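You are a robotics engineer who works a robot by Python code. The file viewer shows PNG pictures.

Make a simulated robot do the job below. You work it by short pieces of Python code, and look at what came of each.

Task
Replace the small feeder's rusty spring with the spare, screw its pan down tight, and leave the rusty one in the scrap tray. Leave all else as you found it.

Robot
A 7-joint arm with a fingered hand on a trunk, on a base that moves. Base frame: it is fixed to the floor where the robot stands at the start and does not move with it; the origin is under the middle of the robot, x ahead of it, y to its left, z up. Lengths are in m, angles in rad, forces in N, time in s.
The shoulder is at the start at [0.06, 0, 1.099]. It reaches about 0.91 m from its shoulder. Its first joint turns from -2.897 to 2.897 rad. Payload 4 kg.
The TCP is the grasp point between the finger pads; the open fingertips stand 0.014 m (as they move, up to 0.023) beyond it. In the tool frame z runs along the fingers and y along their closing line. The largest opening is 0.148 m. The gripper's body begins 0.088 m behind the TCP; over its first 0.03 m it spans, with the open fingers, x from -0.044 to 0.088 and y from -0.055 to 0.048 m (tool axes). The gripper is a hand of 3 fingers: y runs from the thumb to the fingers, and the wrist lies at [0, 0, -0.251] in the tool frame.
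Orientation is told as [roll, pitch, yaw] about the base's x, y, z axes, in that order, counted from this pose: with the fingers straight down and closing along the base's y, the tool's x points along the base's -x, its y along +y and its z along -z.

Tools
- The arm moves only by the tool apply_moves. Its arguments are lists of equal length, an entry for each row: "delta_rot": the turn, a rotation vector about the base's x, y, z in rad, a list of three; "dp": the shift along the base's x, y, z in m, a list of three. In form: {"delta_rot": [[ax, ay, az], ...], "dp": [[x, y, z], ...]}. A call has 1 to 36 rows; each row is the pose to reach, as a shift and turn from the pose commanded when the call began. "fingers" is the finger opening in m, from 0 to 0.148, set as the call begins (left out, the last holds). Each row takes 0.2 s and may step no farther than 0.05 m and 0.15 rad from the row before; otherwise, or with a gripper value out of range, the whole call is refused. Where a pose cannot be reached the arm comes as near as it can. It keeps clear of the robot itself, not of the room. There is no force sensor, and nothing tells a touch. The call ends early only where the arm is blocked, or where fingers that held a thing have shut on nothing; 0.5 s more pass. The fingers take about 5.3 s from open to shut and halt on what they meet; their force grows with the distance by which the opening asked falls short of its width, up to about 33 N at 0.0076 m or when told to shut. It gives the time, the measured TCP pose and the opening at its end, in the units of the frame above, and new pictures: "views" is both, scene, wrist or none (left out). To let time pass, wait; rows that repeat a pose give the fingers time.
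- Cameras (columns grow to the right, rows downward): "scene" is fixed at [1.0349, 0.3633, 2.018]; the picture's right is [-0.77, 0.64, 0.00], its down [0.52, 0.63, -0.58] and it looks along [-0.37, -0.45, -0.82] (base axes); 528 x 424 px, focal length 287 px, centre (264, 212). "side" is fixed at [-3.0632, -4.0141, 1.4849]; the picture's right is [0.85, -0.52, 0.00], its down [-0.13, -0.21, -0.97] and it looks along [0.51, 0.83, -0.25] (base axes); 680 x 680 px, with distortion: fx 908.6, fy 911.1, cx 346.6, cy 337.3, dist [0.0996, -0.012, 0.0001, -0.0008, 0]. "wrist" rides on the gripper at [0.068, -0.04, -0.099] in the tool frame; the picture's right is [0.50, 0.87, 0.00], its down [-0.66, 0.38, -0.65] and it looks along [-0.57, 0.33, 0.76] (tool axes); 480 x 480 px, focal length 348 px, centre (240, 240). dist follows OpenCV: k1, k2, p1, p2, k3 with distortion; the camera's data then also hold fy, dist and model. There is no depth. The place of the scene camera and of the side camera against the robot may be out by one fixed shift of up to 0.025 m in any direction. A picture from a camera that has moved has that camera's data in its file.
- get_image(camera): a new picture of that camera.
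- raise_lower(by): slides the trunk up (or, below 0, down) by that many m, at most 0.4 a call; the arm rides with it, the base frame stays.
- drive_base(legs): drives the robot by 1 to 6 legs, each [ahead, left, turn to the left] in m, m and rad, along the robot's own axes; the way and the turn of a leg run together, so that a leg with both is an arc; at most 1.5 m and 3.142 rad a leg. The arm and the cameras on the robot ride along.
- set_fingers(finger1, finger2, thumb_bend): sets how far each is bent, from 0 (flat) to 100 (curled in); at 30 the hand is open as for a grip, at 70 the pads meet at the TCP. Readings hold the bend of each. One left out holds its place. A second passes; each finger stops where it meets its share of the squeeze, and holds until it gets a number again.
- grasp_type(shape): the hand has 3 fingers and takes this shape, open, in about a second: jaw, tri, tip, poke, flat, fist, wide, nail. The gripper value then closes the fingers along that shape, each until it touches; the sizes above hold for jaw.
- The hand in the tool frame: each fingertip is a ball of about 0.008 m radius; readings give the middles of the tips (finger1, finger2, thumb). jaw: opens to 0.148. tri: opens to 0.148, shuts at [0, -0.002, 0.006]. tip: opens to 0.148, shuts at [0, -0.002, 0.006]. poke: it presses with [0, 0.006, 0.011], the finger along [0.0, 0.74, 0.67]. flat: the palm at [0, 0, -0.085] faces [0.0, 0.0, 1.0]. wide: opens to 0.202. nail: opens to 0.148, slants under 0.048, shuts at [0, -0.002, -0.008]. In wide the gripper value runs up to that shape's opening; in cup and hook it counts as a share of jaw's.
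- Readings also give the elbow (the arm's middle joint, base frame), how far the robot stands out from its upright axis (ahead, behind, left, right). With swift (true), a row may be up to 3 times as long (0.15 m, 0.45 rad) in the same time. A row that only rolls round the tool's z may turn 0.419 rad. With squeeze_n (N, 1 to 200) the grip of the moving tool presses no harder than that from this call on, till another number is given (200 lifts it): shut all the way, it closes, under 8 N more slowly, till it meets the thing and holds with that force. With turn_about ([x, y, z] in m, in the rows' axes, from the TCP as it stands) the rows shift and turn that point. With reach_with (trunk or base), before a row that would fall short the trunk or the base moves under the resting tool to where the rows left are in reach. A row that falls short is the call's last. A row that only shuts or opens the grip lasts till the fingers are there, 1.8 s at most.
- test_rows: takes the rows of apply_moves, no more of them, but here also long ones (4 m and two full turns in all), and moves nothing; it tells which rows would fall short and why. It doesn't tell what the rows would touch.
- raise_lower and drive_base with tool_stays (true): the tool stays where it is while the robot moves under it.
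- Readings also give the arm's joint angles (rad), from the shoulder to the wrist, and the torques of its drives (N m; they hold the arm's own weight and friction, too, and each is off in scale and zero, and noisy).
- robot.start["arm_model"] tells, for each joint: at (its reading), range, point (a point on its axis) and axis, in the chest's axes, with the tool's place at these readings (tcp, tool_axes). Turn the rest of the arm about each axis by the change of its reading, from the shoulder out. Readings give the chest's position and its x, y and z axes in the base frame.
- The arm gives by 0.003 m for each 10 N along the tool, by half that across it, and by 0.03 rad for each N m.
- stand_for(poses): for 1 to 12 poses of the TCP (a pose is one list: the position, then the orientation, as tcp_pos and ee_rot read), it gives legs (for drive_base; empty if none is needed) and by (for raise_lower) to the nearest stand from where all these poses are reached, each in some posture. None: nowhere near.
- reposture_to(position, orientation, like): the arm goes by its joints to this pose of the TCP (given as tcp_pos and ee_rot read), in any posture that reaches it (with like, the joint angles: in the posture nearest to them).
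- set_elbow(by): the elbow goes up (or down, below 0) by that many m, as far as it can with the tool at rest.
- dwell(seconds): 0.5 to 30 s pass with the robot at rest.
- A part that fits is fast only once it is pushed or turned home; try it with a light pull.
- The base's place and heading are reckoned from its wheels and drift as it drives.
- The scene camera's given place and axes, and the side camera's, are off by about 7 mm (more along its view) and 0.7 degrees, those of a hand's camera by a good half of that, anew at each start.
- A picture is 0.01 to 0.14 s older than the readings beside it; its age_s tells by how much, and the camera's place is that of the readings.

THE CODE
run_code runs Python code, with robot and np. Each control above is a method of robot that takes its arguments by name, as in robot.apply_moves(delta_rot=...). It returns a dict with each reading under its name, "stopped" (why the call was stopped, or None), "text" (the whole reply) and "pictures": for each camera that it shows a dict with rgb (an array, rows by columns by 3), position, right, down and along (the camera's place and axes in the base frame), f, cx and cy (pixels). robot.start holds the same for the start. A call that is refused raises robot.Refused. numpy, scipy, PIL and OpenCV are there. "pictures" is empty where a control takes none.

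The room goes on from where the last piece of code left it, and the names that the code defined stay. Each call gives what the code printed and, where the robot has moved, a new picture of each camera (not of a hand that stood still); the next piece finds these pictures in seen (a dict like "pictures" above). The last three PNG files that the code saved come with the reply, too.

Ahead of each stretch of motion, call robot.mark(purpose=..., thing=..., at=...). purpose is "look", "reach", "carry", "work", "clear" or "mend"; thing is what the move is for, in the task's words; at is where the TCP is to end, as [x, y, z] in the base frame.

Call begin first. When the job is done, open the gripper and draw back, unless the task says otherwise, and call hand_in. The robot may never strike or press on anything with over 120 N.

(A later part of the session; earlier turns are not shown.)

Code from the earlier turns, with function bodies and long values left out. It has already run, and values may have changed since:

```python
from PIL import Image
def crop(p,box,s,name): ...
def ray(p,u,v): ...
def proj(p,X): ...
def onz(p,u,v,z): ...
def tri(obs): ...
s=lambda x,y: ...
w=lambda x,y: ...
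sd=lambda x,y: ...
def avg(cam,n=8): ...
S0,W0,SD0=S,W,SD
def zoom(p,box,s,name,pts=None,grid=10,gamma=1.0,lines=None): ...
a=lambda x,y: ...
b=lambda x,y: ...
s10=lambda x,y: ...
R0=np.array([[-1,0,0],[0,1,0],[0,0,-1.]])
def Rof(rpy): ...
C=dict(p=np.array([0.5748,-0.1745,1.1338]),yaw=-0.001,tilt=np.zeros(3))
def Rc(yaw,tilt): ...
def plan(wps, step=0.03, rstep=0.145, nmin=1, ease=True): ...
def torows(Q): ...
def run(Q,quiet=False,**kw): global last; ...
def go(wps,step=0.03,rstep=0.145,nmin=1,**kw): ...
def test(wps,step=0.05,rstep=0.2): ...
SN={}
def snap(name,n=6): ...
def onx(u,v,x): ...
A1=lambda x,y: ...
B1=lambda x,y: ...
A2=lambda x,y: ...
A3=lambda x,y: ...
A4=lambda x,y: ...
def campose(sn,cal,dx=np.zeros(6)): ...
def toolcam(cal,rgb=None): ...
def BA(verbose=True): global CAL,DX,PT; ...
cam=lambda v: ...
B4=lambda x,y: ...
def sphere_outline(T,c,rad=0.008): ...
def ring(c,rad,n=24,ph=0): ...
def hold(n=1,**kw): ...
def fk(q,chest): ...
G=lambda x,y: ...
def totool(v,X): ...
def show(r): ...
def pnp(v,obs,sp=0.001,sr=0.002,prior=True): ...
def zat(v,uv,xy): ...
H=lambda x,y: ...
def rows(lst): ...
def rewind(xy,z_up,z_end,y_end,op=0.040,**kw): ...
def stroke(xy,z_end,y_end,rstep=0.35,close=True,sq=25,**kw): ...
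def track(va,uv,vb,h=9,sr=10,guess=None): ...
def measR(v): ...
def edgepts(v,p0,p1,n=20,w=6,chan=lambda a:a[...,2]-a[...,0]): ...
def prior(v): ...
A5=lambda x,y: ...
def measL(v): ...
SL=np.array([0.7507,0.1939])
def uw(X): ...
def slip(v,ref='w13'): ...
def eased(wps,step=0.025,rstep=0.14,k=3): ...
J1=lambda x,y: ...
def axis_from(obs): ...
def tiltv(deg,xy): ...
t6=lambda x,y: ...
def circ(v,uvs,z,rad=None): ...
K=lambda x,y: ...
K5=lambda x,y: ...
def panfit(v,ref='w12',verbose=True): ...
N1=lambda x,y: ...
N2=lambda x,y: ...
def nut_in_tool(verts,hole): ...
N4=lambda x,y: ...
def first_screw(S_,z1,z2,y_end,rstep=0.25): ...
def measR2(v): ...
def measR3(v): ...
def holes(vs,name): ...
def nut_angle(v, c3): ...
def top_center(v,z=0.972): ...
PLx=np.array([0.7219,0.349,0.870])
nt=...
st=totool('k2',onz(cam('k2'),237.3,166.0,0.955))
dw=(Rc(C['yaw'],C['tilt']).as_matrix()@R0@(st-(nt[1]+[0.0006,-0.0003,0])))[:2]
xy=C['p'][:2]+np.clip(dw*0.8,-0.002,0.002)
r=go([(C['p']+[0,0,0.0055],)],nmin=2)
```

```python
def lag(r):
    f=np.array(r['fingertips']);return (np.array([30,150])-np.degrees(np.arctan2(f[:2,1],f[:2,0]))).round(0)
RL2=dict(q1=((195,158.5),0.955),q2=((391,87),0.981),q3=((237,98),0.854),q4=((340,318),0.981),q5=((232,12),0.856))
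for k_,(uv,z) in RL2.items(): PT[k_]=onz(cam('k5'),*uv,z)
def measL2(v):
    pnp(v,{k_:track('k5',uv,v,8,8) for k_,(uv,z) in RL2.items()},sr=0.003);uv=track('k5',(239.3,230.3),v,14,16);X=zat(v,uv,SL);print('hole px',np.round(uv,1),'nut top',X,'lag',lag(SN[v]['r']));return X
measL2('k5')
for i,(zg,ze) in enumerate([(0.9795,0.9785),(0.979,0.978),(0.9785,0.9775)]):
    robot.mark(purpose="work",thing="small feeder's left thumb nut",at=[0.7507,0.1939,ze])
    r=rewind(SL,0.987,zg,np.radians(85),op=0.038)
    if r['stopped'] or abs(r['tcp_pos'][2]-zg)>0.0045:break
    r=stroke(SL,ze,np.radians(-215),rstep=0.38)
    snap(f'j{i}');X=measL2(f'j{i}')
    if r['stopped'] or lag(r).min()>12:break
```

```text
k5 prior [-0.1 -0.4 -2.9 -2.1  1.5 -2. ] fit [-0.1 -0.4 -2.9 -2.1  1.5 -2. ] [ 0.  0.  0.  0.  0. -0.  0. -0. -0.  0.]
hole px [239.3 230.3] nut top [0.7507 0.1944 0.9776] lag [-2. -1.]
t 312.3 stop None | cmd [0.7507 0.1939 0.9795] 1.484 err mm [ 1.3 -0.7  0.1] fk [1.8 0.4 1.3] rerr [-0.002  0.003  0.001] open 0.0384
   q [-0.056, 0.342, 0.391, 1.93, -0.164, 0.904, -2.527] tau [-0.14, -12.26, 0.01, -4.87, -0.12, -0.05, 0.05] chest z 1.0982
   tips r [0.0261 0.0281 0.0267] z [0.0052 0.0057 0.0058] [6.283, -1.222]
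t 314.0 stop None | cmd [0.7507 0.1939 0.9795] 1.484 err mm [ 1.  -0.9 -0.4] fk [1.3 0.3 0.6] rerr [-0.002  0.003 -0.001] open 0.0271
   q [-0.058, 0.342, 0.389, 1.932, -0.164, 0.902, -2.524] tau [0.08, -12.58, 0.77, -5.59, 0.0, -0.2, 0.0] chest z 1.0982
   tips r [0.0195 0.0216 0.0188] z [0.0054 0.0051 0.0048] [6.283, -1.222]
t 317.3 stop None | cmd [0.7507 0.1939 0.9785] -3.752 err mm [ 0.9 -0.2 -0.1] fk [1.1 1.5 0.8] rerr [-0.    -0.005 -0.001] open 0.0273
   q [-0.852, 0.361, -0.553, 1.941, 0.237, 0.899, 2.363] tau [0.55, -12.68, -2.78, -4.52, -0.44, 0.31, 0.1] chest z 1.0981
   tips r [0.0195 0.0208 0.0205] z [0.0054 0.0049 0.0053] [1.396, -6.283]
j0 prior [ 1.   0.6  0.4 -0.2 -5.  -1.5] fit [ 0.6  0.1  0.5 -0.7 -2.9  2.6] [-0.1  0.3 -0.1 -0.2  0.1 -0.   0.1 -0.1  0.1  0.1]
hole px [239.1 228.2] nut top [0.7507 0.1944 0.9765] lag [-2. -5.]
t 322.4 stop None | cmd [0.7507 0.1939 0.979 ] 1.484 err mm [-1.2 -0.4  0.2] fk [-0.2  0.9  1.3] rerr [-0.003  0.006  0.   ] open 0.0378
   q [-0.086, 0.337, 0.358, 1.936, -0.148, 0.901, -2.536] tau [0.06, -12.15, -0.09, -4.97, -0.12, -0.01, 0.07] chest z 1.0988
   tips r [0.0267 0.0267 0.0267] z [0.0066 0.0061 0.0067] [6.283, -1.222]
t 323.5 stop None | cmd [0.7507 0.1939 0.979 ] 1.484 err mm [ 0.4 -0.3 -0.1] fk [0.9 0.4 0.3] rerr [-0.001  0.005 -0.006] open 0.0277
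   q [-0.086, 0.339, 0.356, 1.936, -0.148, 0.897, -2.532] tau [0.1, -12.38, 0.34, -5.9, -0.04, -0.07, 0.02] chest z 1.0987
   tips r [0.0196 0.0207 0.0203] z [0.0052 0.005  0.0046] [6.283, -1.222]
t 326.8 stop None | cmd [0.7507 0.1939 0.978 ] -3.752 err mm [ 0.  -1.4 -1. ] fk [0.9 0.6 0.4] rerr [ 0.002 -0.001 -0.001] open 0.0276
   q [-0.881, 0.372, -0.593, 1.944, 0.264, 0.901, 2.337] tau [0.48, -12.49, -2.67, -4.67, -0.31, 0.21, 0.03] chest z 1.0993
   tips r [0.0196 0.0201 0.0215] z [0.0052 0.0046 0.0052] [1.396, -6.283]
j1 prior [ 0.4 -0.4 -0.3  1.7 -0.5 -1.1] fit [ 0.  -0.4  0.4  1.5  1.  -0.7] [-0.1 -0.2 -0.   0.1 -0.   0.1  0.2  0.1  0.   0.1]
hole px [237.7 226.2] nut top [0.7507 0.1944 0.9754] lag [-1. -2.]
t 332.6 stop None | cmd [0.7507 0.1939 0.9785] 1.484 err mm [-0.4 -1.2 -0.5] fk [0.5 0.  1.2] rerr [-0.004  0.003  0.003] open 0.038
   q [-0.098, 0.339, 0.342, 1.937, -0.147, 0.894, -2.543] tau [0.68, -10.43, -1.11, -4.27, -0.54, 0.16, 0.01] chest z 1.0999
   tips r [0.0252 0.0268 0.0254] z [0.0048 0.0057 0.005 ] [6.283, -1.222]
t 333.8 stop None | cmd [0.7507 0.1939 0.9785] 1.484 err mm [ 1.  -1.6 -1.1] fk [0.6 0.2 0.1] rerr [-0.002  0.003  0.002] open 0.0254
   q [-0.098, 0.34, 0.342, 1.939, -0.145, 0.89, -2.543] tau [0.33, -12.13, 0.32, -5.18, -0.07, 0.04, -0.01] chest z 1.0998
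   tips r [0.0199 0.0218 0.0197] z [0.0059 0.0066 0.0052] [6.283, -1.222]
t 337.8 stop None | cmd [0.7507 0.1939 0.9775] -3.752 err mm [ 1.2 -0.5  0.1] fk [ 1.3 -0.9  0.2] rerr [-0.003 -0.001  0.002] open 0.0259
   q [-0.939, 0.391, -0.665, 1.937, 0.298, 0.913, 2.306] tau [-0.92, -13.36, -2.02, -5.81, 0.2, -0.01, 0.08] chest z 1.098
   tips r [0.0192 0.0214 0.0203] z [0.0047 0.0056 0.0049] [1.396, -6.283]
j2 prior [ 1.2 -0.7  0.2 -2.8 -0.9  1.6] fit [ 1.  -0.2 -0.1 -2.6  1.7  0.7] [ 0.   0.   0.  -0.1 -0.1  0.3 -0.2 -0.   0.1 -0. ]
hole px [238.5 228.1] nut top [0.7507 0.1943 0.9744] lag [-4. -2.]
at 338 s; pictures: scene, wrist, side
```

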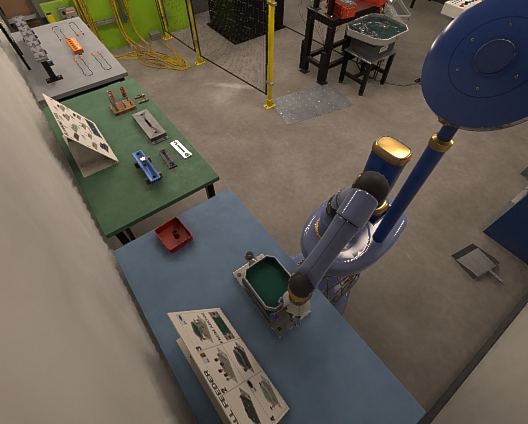

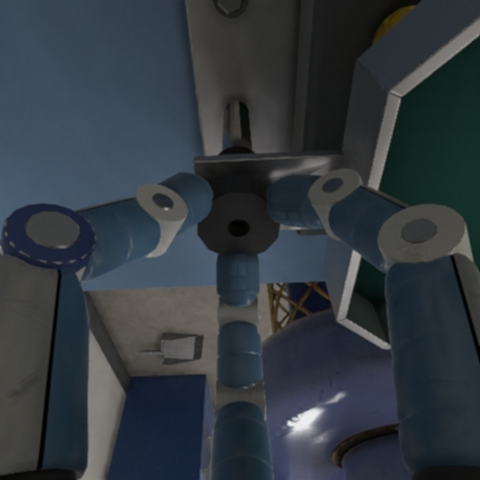

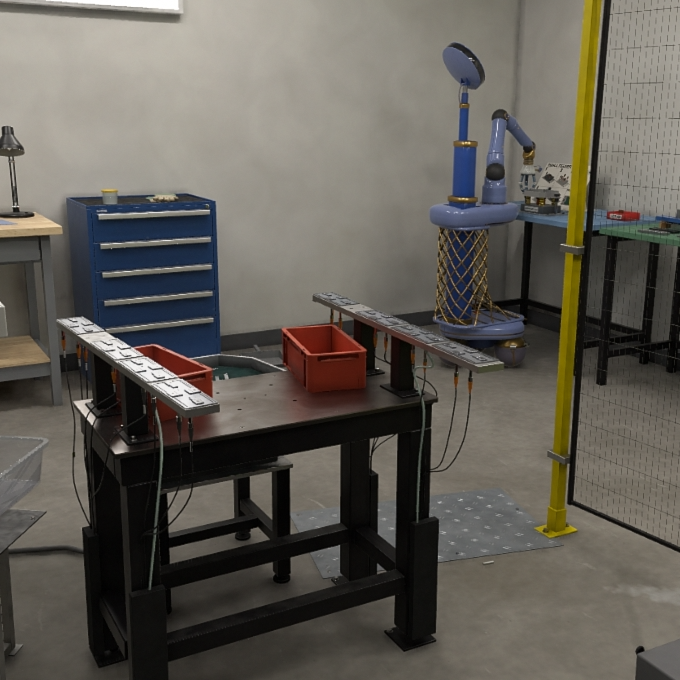

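```python
robot.mark(purpose="work",thing="small feeder's left thumb nut",at=[0.7507,0.1939,0.9765])
r=rewind(SL,0.986,0.977,np.radians(85),op=0.037)
r=stroke(SL,0.9765,np.radians(-150),rstep=0.33,sq=33);print(lag(r))
n=0
while r['joint torques'][6]<0.4 and lag(r).min()<15 and C['yaw']>np.radians(-250) and not r['stopped']:
    r=stroke(SL,0.9765,C['yaw']-np.radians(35),rstep=0.2,close=False);print(np.degrees(C['yaw']),lag(r))
snap('u0',10);c3=top_center('u0');a0_=nut_angle('u0',c3);print(c3,a0_)
zoom(cam('u0'),(160,150,320,290),6,'a.png',gamma=0.55,pts=ring(c3,0.016,12,np.radians(a0_[0])))
```

```text
t 342.8 stop None | cmd [0.7507 0.1939 0.977 ] 1.484 err mm [-0.4 -1.2  2.7] fk [-0.1 -0.6  1.1] rerr [0.001 0.003 0.002] open 0.0362
   q [-0.133, 0.332, 0.297, 1.941, -0.12, 0.888, -2.566] tau [0.43, -10.36, -0.64, -4.14, -0.29, -0.06, 0.04] chest z 1.0983
   tips r [0.0252 0.0262 0.0256] z [0.0064 0.0056 0.0062] [6.283, -1.222]
t 344.0 stop None | cmd [0.7507 0.1939 0.977 ] 1.484 err mm [ 1.1 -0.2 -1.2] fk [ 1.1 -0.1 -0.2] rerr [0.002 0.001 0.003] open 0.0266
   q [-0.134, 0.335, 0.297, 1.941, -0.122, 0.883, -2.564] tau [0.53, -12.54, 0.2, -5.0, -0.03, 0.13, -0.04] chest z 1.0982
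   tips r [0.0203 0.0207 0.0188] z [0.0055 0.0059 0.0057] [6.283, -1.222]
t 347.1 stop None | cmd [0.7507 0.1939 0.9765] -2.618 err mm [1.4 0.  0.9] fk [2.8 3.2 0.2] rerr [-0.002 -0.002 -0.   ] open 0.0255
   q [-0.805, 0.363, -0.494, 1.937, 0.215, 0.892, 1.25] tau [1.6, -13.1, -2.88, -3.75, -0.54, 0.47, 0.02] chest z 1.0988
   tips r [0.0185 0.0224 0.0188] z [0.0049 0.0057 0.0057] [2.443, -5.411]
[-15. -12.]
t 348.4 stop None | cmd [0.7507 0.1939 0.9765] -3.229 err mm [1.  0.6 0.9] fk [1.8 0.9 0.4] rerr [ 0.002  0.002 -0.001] open 0.0264
   q [-0.892, 0.38, -0.609, 1.941, 0.276, 0.904, 1.803] tau [0.58, -13.53, -3.33, -5.19, -0.45, 0.26, 0.12] chest z 1.0987
   tips r [0.0195 0.0206 0.0207] z [0.0049 0.0043 0.0045] [1.92, -5.934]
-185.00000000000006 [3. 3.]
t 349.7 stop None | cmd [0.7507 0.1939 0.9765] -3.84 err mm [0.9 1.1 0.8] fk [1.  2.1 0.1] rerr [-0.    -0.002  0.007] open 0.0264
   q [-0.993, 0.408, -0.731, 1.944, 0.34, 0.913, 2.354] tau [1.66, -13.07, -4.63, -6.87, -0.48, -0.61, 0.33] chest z 1.0988
   tips r [0.0209 0.0195 0.0187] z [0.0052 0.0051 0.0053] [1.222, -6.283]
-220.00000000000006 [ 6. 10.]
t 351.0 stop None | cmd [0.7507 0.1939 0.9765] -4.451 err mm [ 2.1 -0.3  0.7] fk [ 3.1  1.1 -0.1] rerr [-0.008 -0.     0.015] open 0.0252
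   q [-1.089, 0.456, -0.862, 1.937, 0.417, 0.941, 2.889] tau [0.67, -12.79, -3.71, -3.85, 0.27, 1.41, 0.64] chest z 1.0988
   tips r [0.018  0.0226 0.0177] z [0.0043 0.0049 0.0048] [0.698, -6.283]
-255.00000000000006 [33. 35.]
[0.75017732 0.19554517 0.972     ] (np.float64(12.25), np.float64(0.9301568315462928))
at 351 s; pictures: scene, wrist, side, a.png
```

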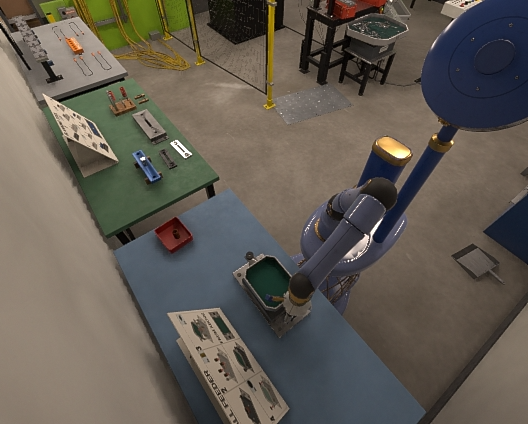

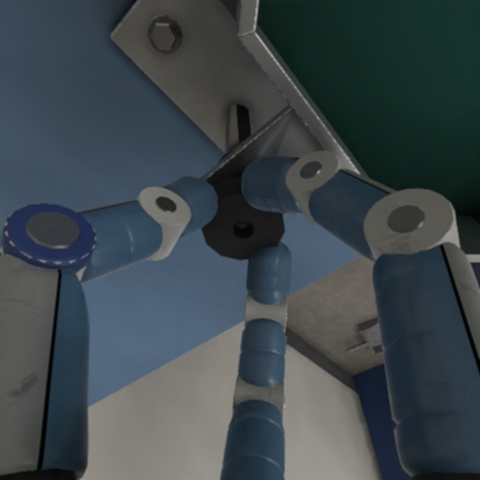

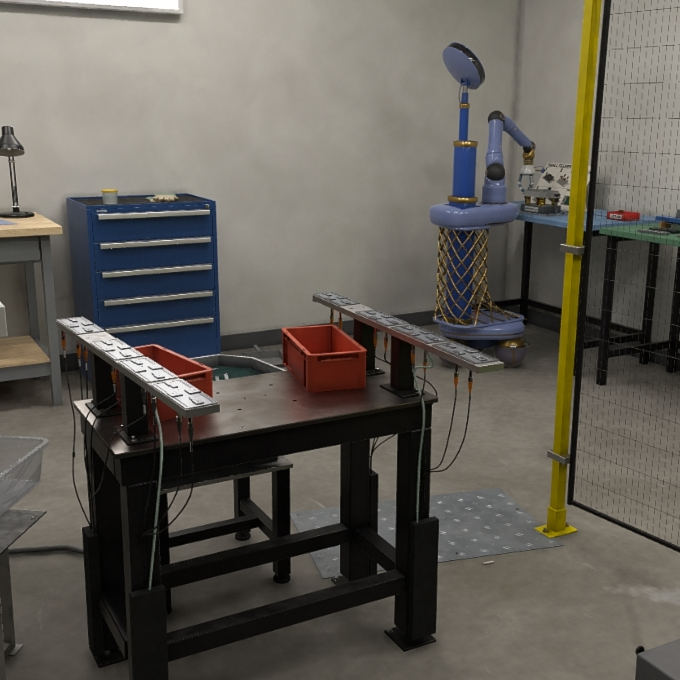

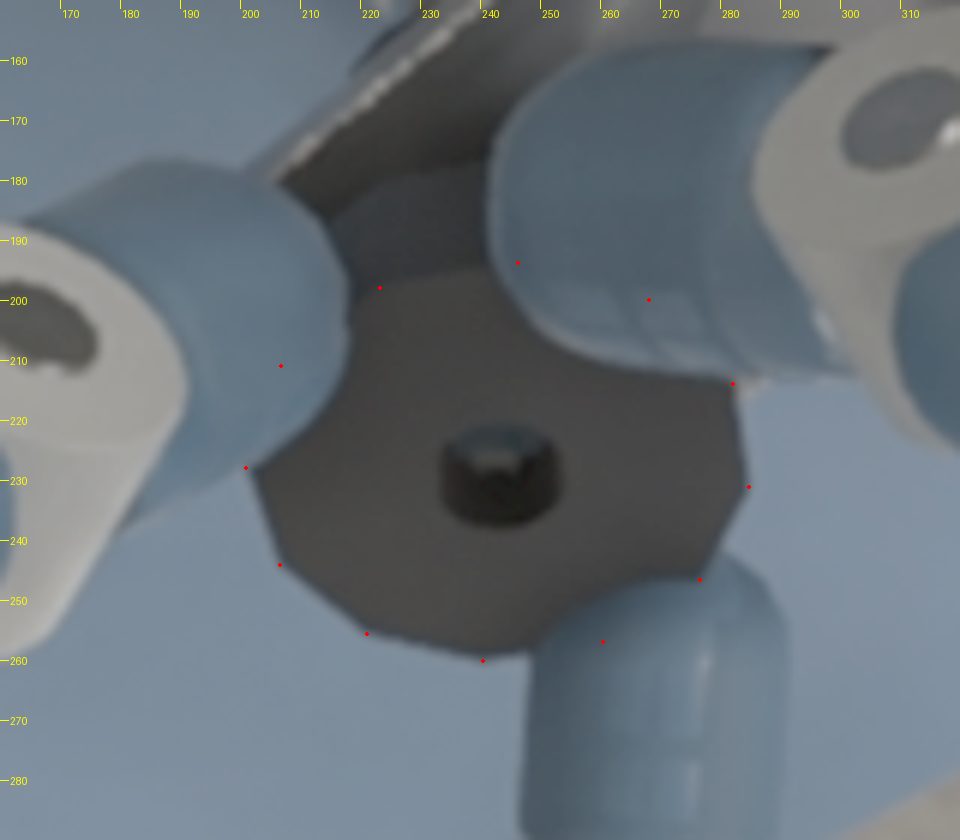

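```python
robot.mark(purpose="work",thing="small feeder's left thumb nut",at=[0.7507,0.1939,0.974])
r=rewind(SL,0.984,0.9735,np.radians(-182.7),op=0.038)
snap('u1',10);c3=top_center('u1');a0_=nut_angle('u1',c3);print(c3,a0_)
zoom(cam('u1'),(160,150,320,290),6,'a.png',gamma=0.55,pts=ring(c3,0.016,12,np.radians(a0_[0])))
r=stroke(SL,0.974,np.radians(-232),rstep=0.12,sq=33);print(lag(r))
snap('u2',10);c3=top_center('u2');print(c3,nut_angle('u2',c3))
zoom(cam('u2'),(160,150,320,290),6,'b.png',gamma=0.55,pts=ring(c3,0.016,12,np.radians(a0_[0])))
holes([('h0',(237,224.7)),('u1',tuple(proj(cam('u1'),top_center('u1')))),('u2',tuple(proj(cam('u2'),c3))),('t2',(244.5,231.8))],'c.png')
```

```text
t 354.1 stop None | cmd [0.7507 0.1939 0.9735] -3.189 err mm [ 0.8 -1.1  2.1] fk [ 0.  -0.   1.1] rerr [-0.001  0.005 -0.001] open 0.0374
   q [-0.897, 0.387, -0.616, 1.939, 0.281, 0.906, 1.758] tau [0.57, -11.77, -2.33, -4.65, -0.04, -0.18, 0.07] chest z 1.0979
   tips r [0.0271 0.0263 0.027 ] z [0.0062 0.0061 0.0057] [1.92, -5.934]
[0.74958776 0.19385944 0.972     ] (np.float64(13.5), np.float64(0.20559838887514778))
t 355.3 stop None | cmd [0.7507 0.1939 0.9735] -3.189 err mm [ 0.5 -0.7  1.2] fk [-0.4 -0.1 -0.2] rerr [-0.002  0.006 -0.002] open 0.0263
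   q [-0.897, 0.389, -0.616, 1.941, 0.283, 0.904, 1.758] tau [0.66, -12.15, -2.41, -5.19, -0.14, -0.09, 0.04] chest z 1.0978
   tips r [0.0199 0.0204 0.0201] z [0.0044 0.0061 0.0053] [1.92, -5.934]
t 357.4 stop None | cmd [0.7507 0.1939 0.974 ] -4.049 err mm [ 2.4 -0.7 -0.6] fk [ 0.7  0.6 -0.4] rerr [-0.006 -0.002  0.015] open 0.0261
   q [-1.038, 0.433, -0.792, 1.943, 0.377, 0.92, 2.522] tau [1.34, -12.32, -4.0, -4.97, -0.02, 0.65, 0.66] chest z 1.0979
   tips r [0.0189 0.0209 0.0189] z [0.004  0.0052 0.0046] [1.047, -6.283]
[27. 26.]
[0.75039761 0.19414846 0.972     ] (np.float64(2.0), np.float64(0.831582203988262))
at 357 s; pictures: scene, wrist, side, a.png, b.png, c.png
```

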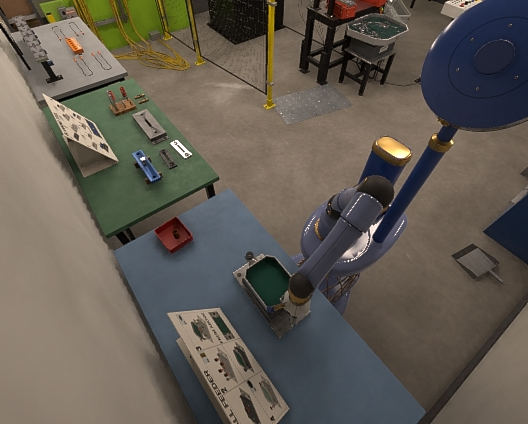

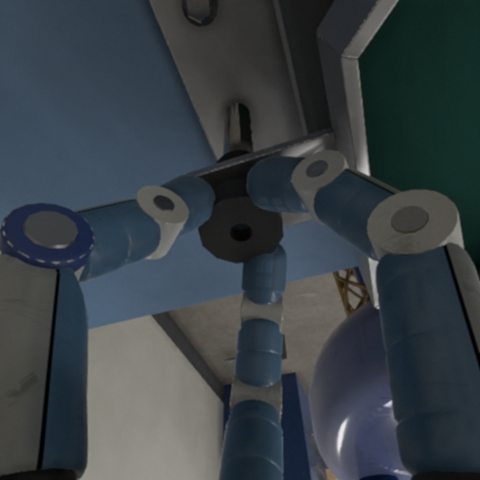

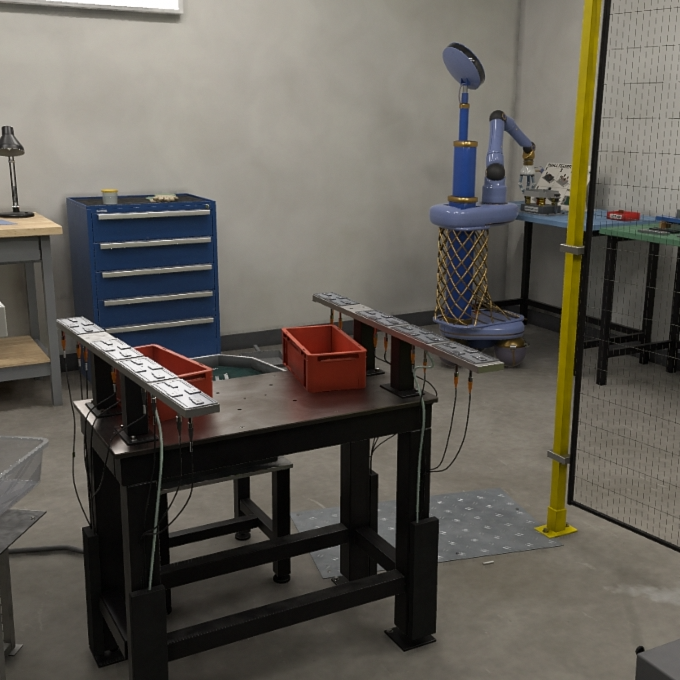

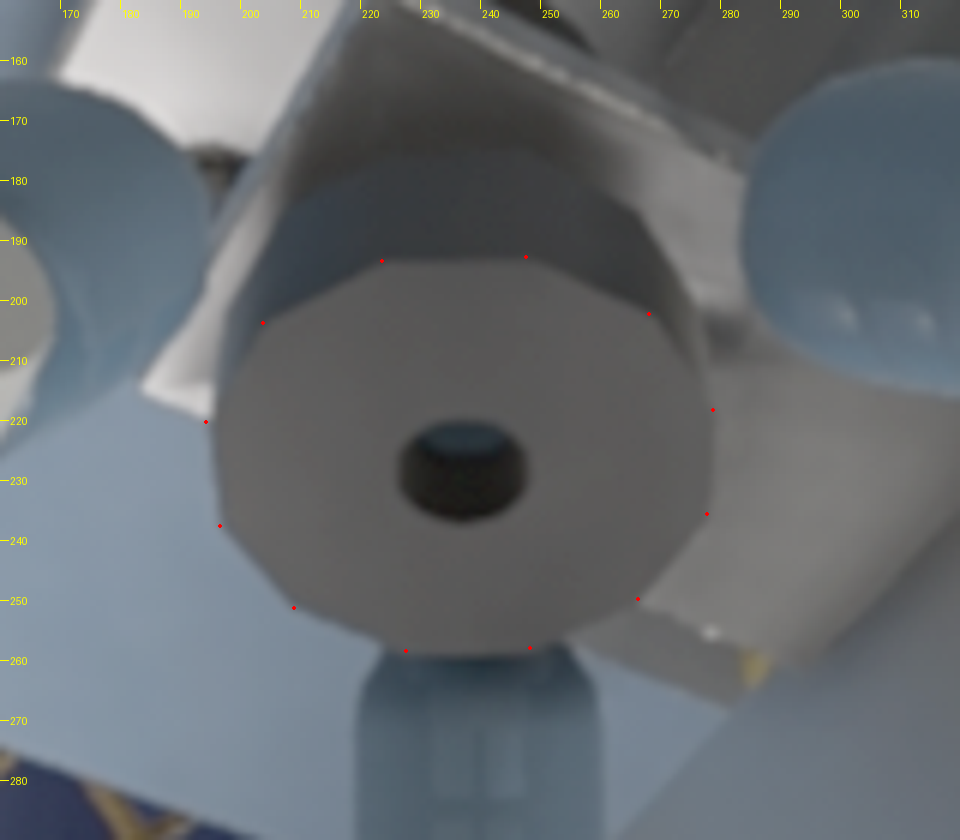

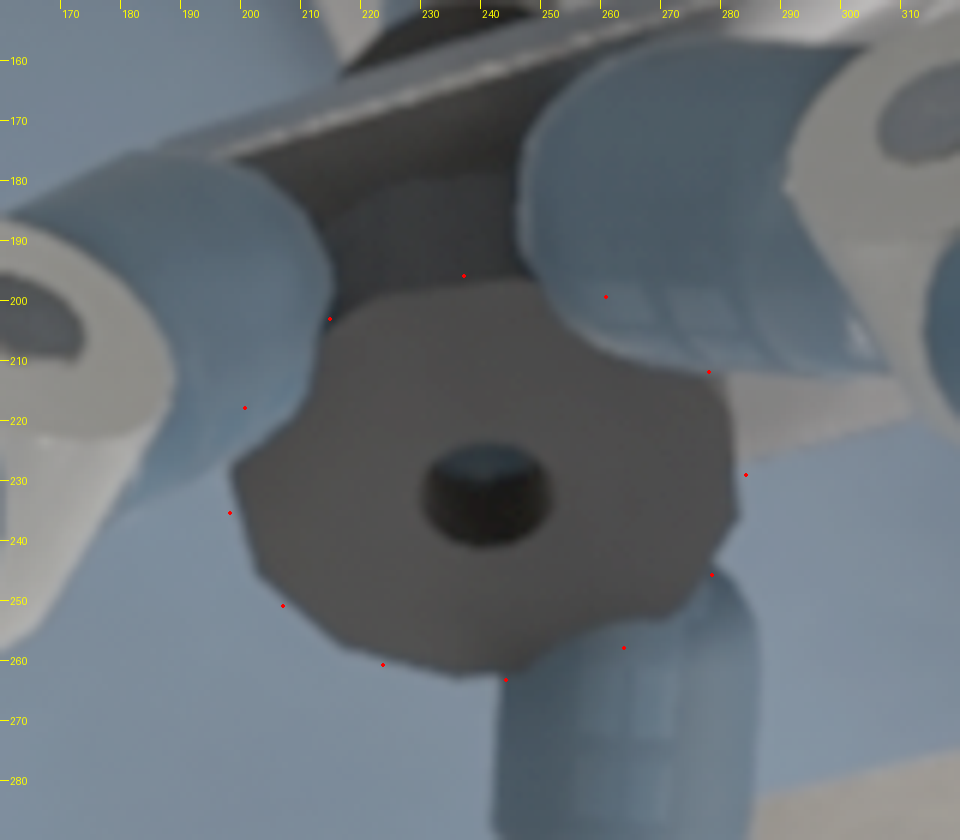

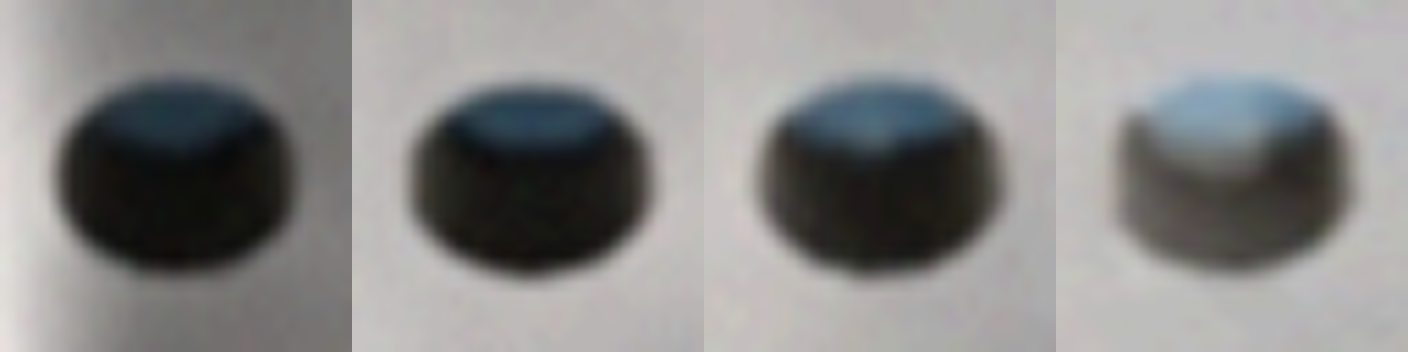

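```python
r=stroke(SL,0.974,C['yaw']-np.radians(13),rstep=0.08,close=False);print(lag(r))
snap('u3',10);c3=top_center('u3');print(c3,nut_angle('u3',c3))
zoom(cam('u3'),(160,150,320,290),6,'b.png',gamma=0.55,pts=ring(c3,0.016,12,np.radians(2.0)))
```

```text
t 358.5 stop None | cmd [0.7507 0.1939 0.974 ] -4.276 err mm [ 2.8 -1.8 -0.8] fk [ 3.9 -1.5  0.4] rerr [-0.008 -0.004  0.008] open 0.0246
   q [-1.072, 0.454, -0.845, 1.939, 0.41, 0.93, 2.724] tau [-2.01, -12.92, -1.68, -4.05, 0.94, 1.88, 0.47] chest z 1.0987
   tips r [0.0155 0.0231 0.0165] z [0.0024 0.0042 0.0038] [0.873, -6.283]
[42. 36.]
[0.75065208 0.19461842 0.972     ] (np.float64(3.0), np.float64(2.019125749805941))
at 358 s; pictures: scene, wrist, side, b.png
```

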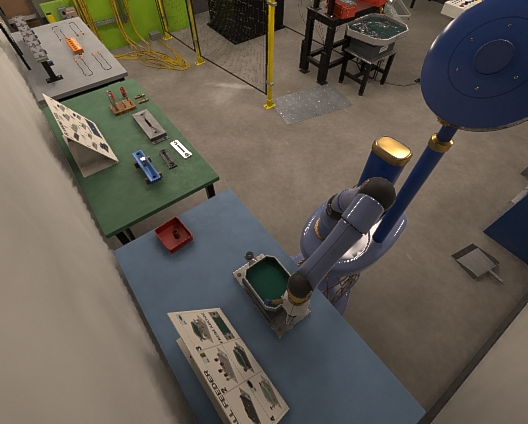

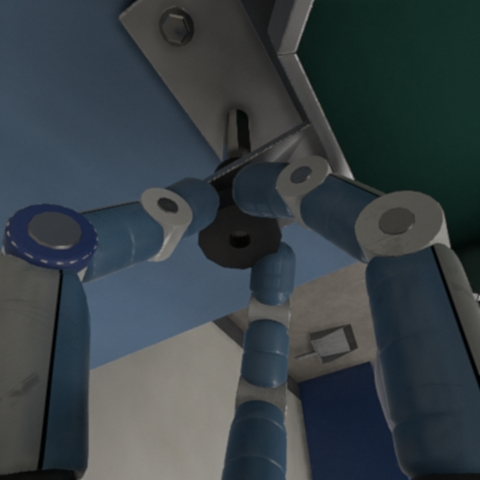

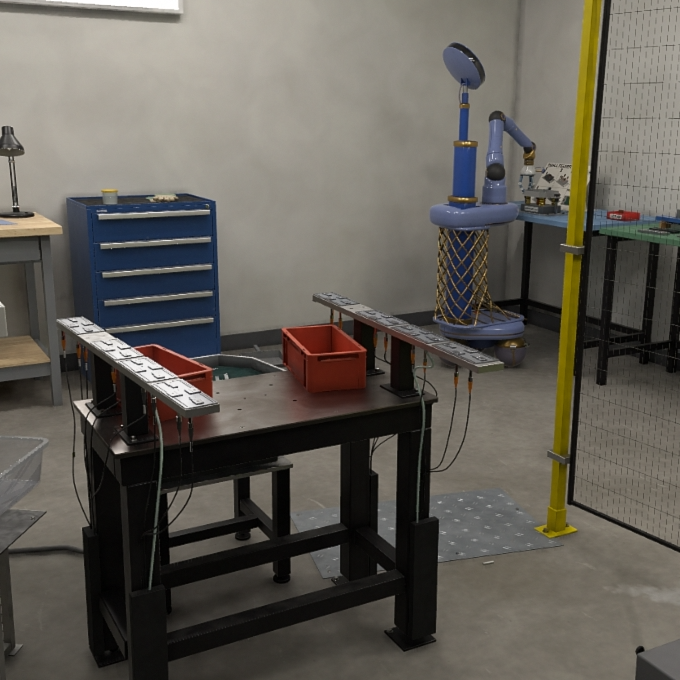

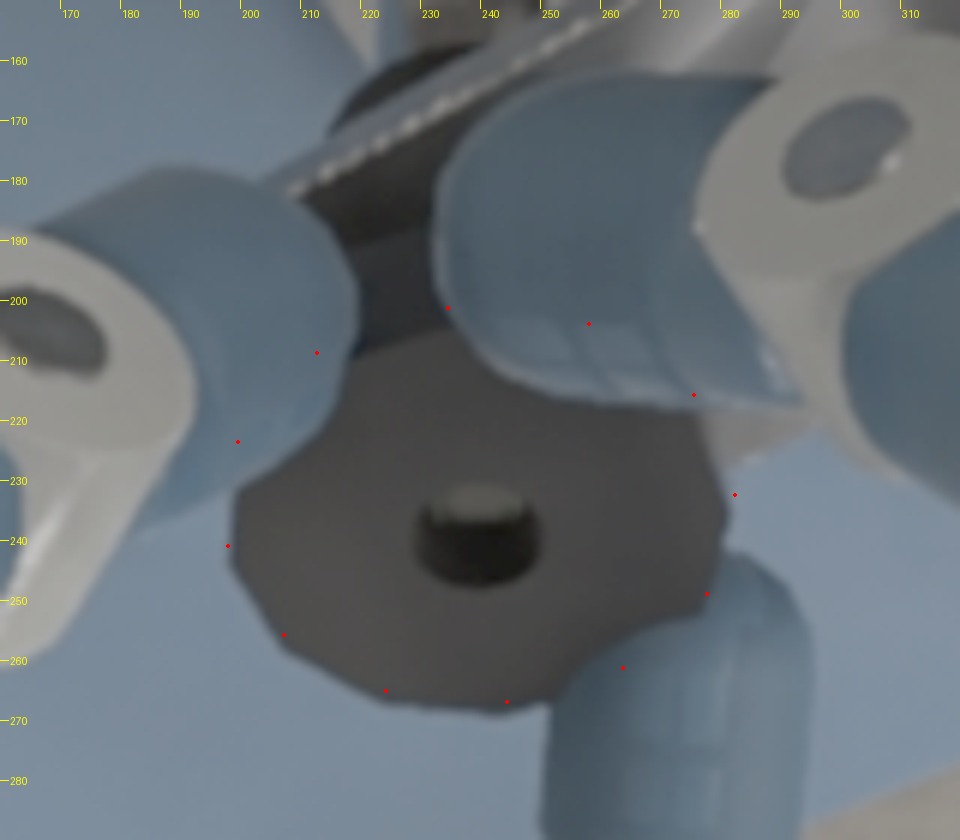

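```python
robot.mark(purpose="clear",thing="small feeder's left thumb nut",at=[0.66,0.24,1.11])
r=run(rows([(np.r_[SL,z],C['yaw']) for z in [0.974,0.9745,0.976,0.981,0.992,1.005]]),fingers=0.039)
snap('u4',10);DX['u4']=prior('u4');zoom(cam('u4'),(170,100,310,240),7,'a.png',gamma=0.55,pts=ring(np.r_[SL,0.9717],0.016,12,np.radians(2)))
r=go([([0.745,0.197,1.04],-4.15),([0.66,0.24,1.11],-3.4)],step=0.03,fingers=0.10)
crop(avg('side',10),(500,160,660,230),8,'c.png')
Sf=avg('scene',10)
a_=Image.fromarray(np.hstack([S0['rgb'][200:424,140:340],Sf['rgb'][200:424,140:340]]));a_.resize((a_.width*4,a_.height*4),Image.LANCZOS).save('b.png')
```

```text
t 361.1 stop None | cmd [0.7507 0.1939 1.005 ] -4.276 err mm [-0.1 -0.2  0.9] fk [ 0.7 -0.4  1.2] rerr [ 0.001 -0.001 -0.003] open 0.0398
   q [-1.11, 0.393, -0.881, 1.906, 0.358, 1.007, 2.779] tau [0.76, -9.93, -2.7, -5.21, -0.03, -0.01, -0.01] chest z 1.0984
   tips r [0.0298 0.0281 0.0274] z [0.0052 0.0056 0.0063] [0.873, -6.109]
t 363.2 stop None | cmd [0.66 0.24 1.11] -3.4 err mm [-0.5 -0.9  0.9] fk [ 0.3 -1.8  1.8] rerr [-0.002  0.003  0.001] open 0.0994
   q [-1.33, 0.003, -0.728, 1.906, 0.002, 1.237, 2.429] tau [0.78, -5.44, -0.84, -6.09, 0.0, -0.04, -0.02] chest z 1.0984
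   tips r [0.0575 0.0583 0.0575] z [0.006  0.0052 0.0064] [0.524, -5.411]
at 363 s; pictures: scene, wrist, side, a.png, c.png, b.png
```

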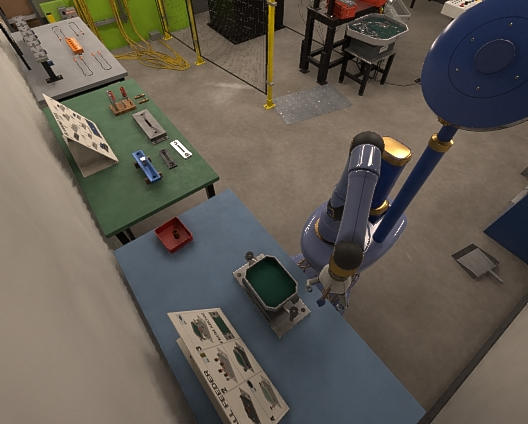

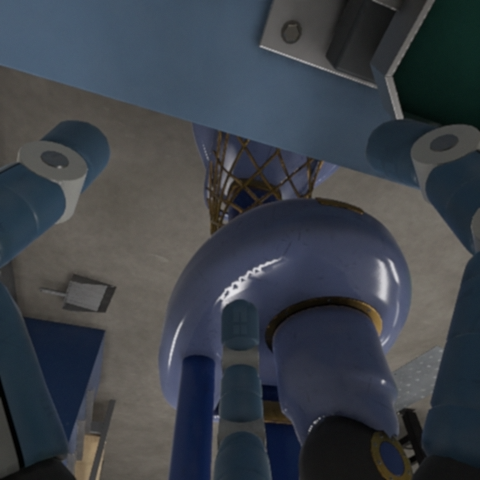

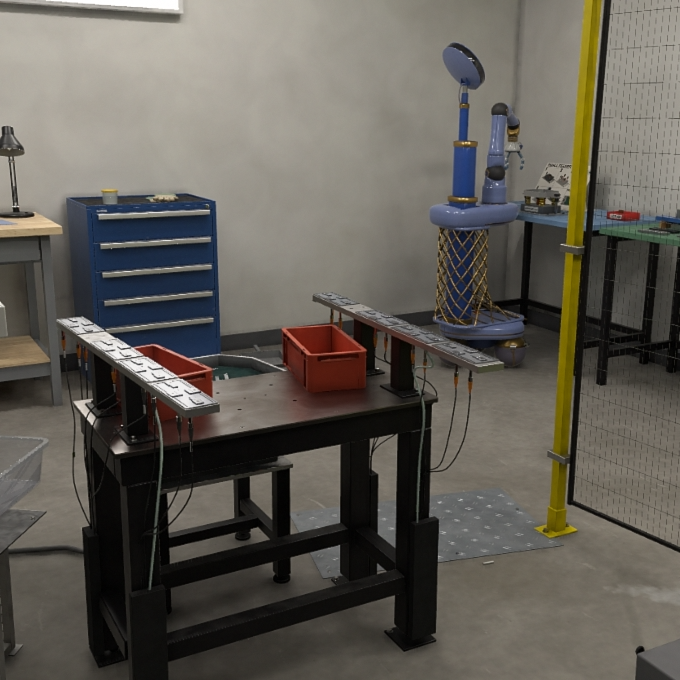

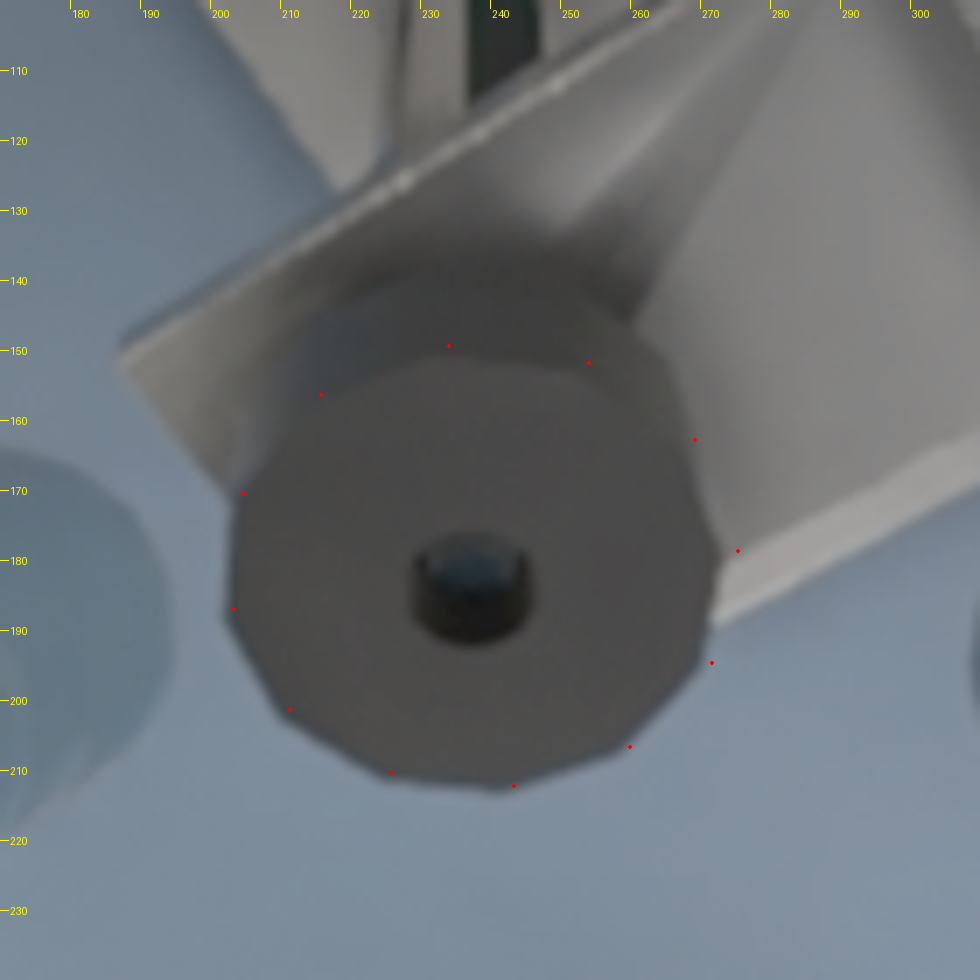

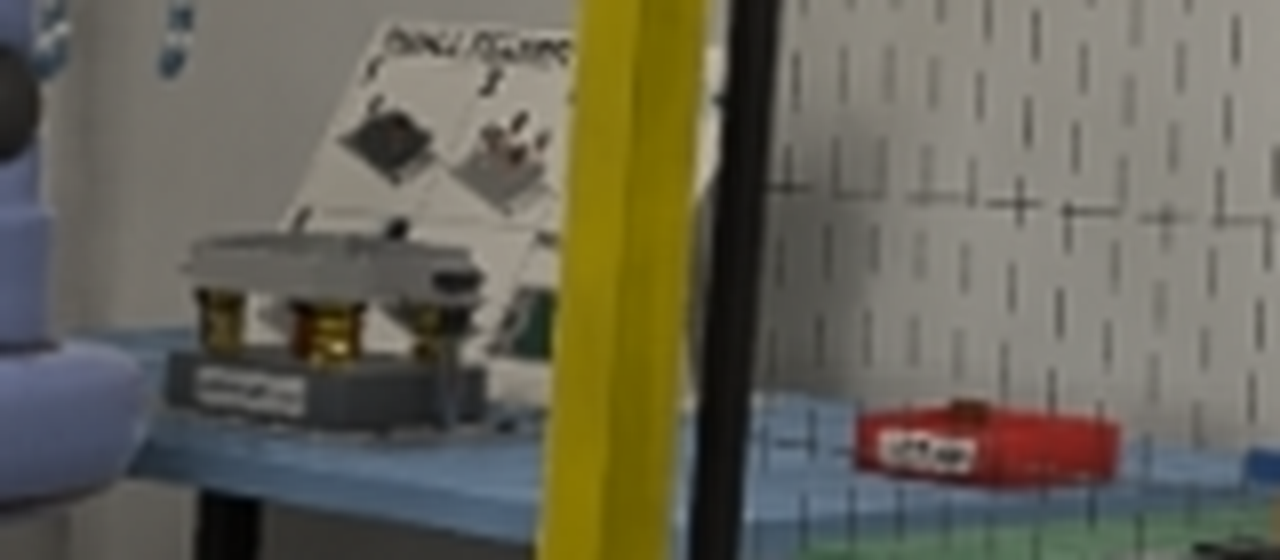

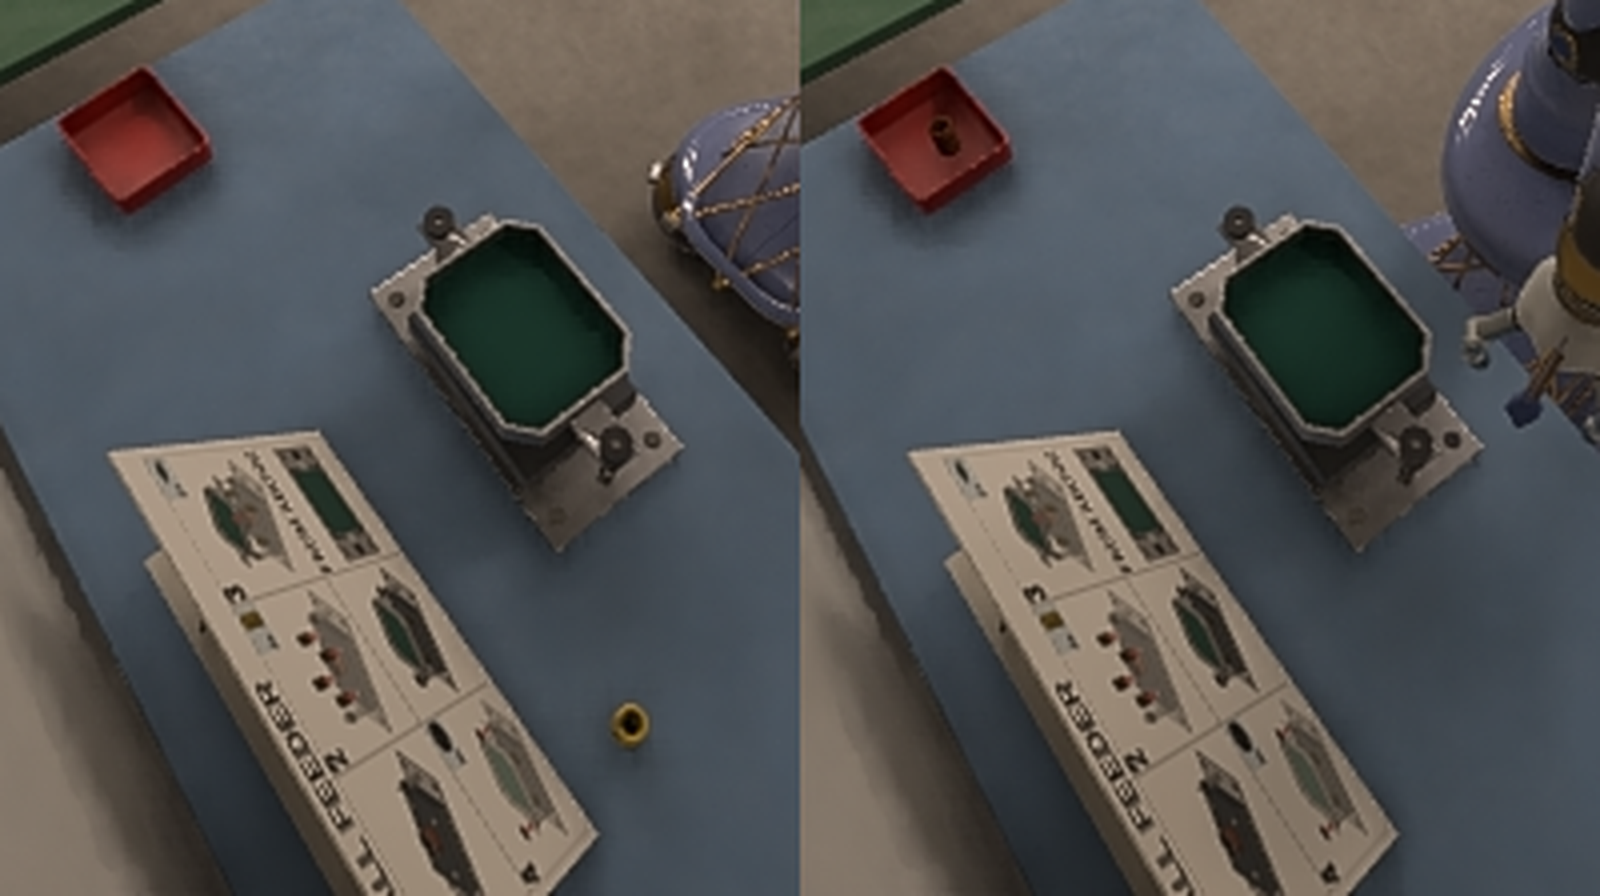

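Request:
hand_in()

```text
Handed in.
```

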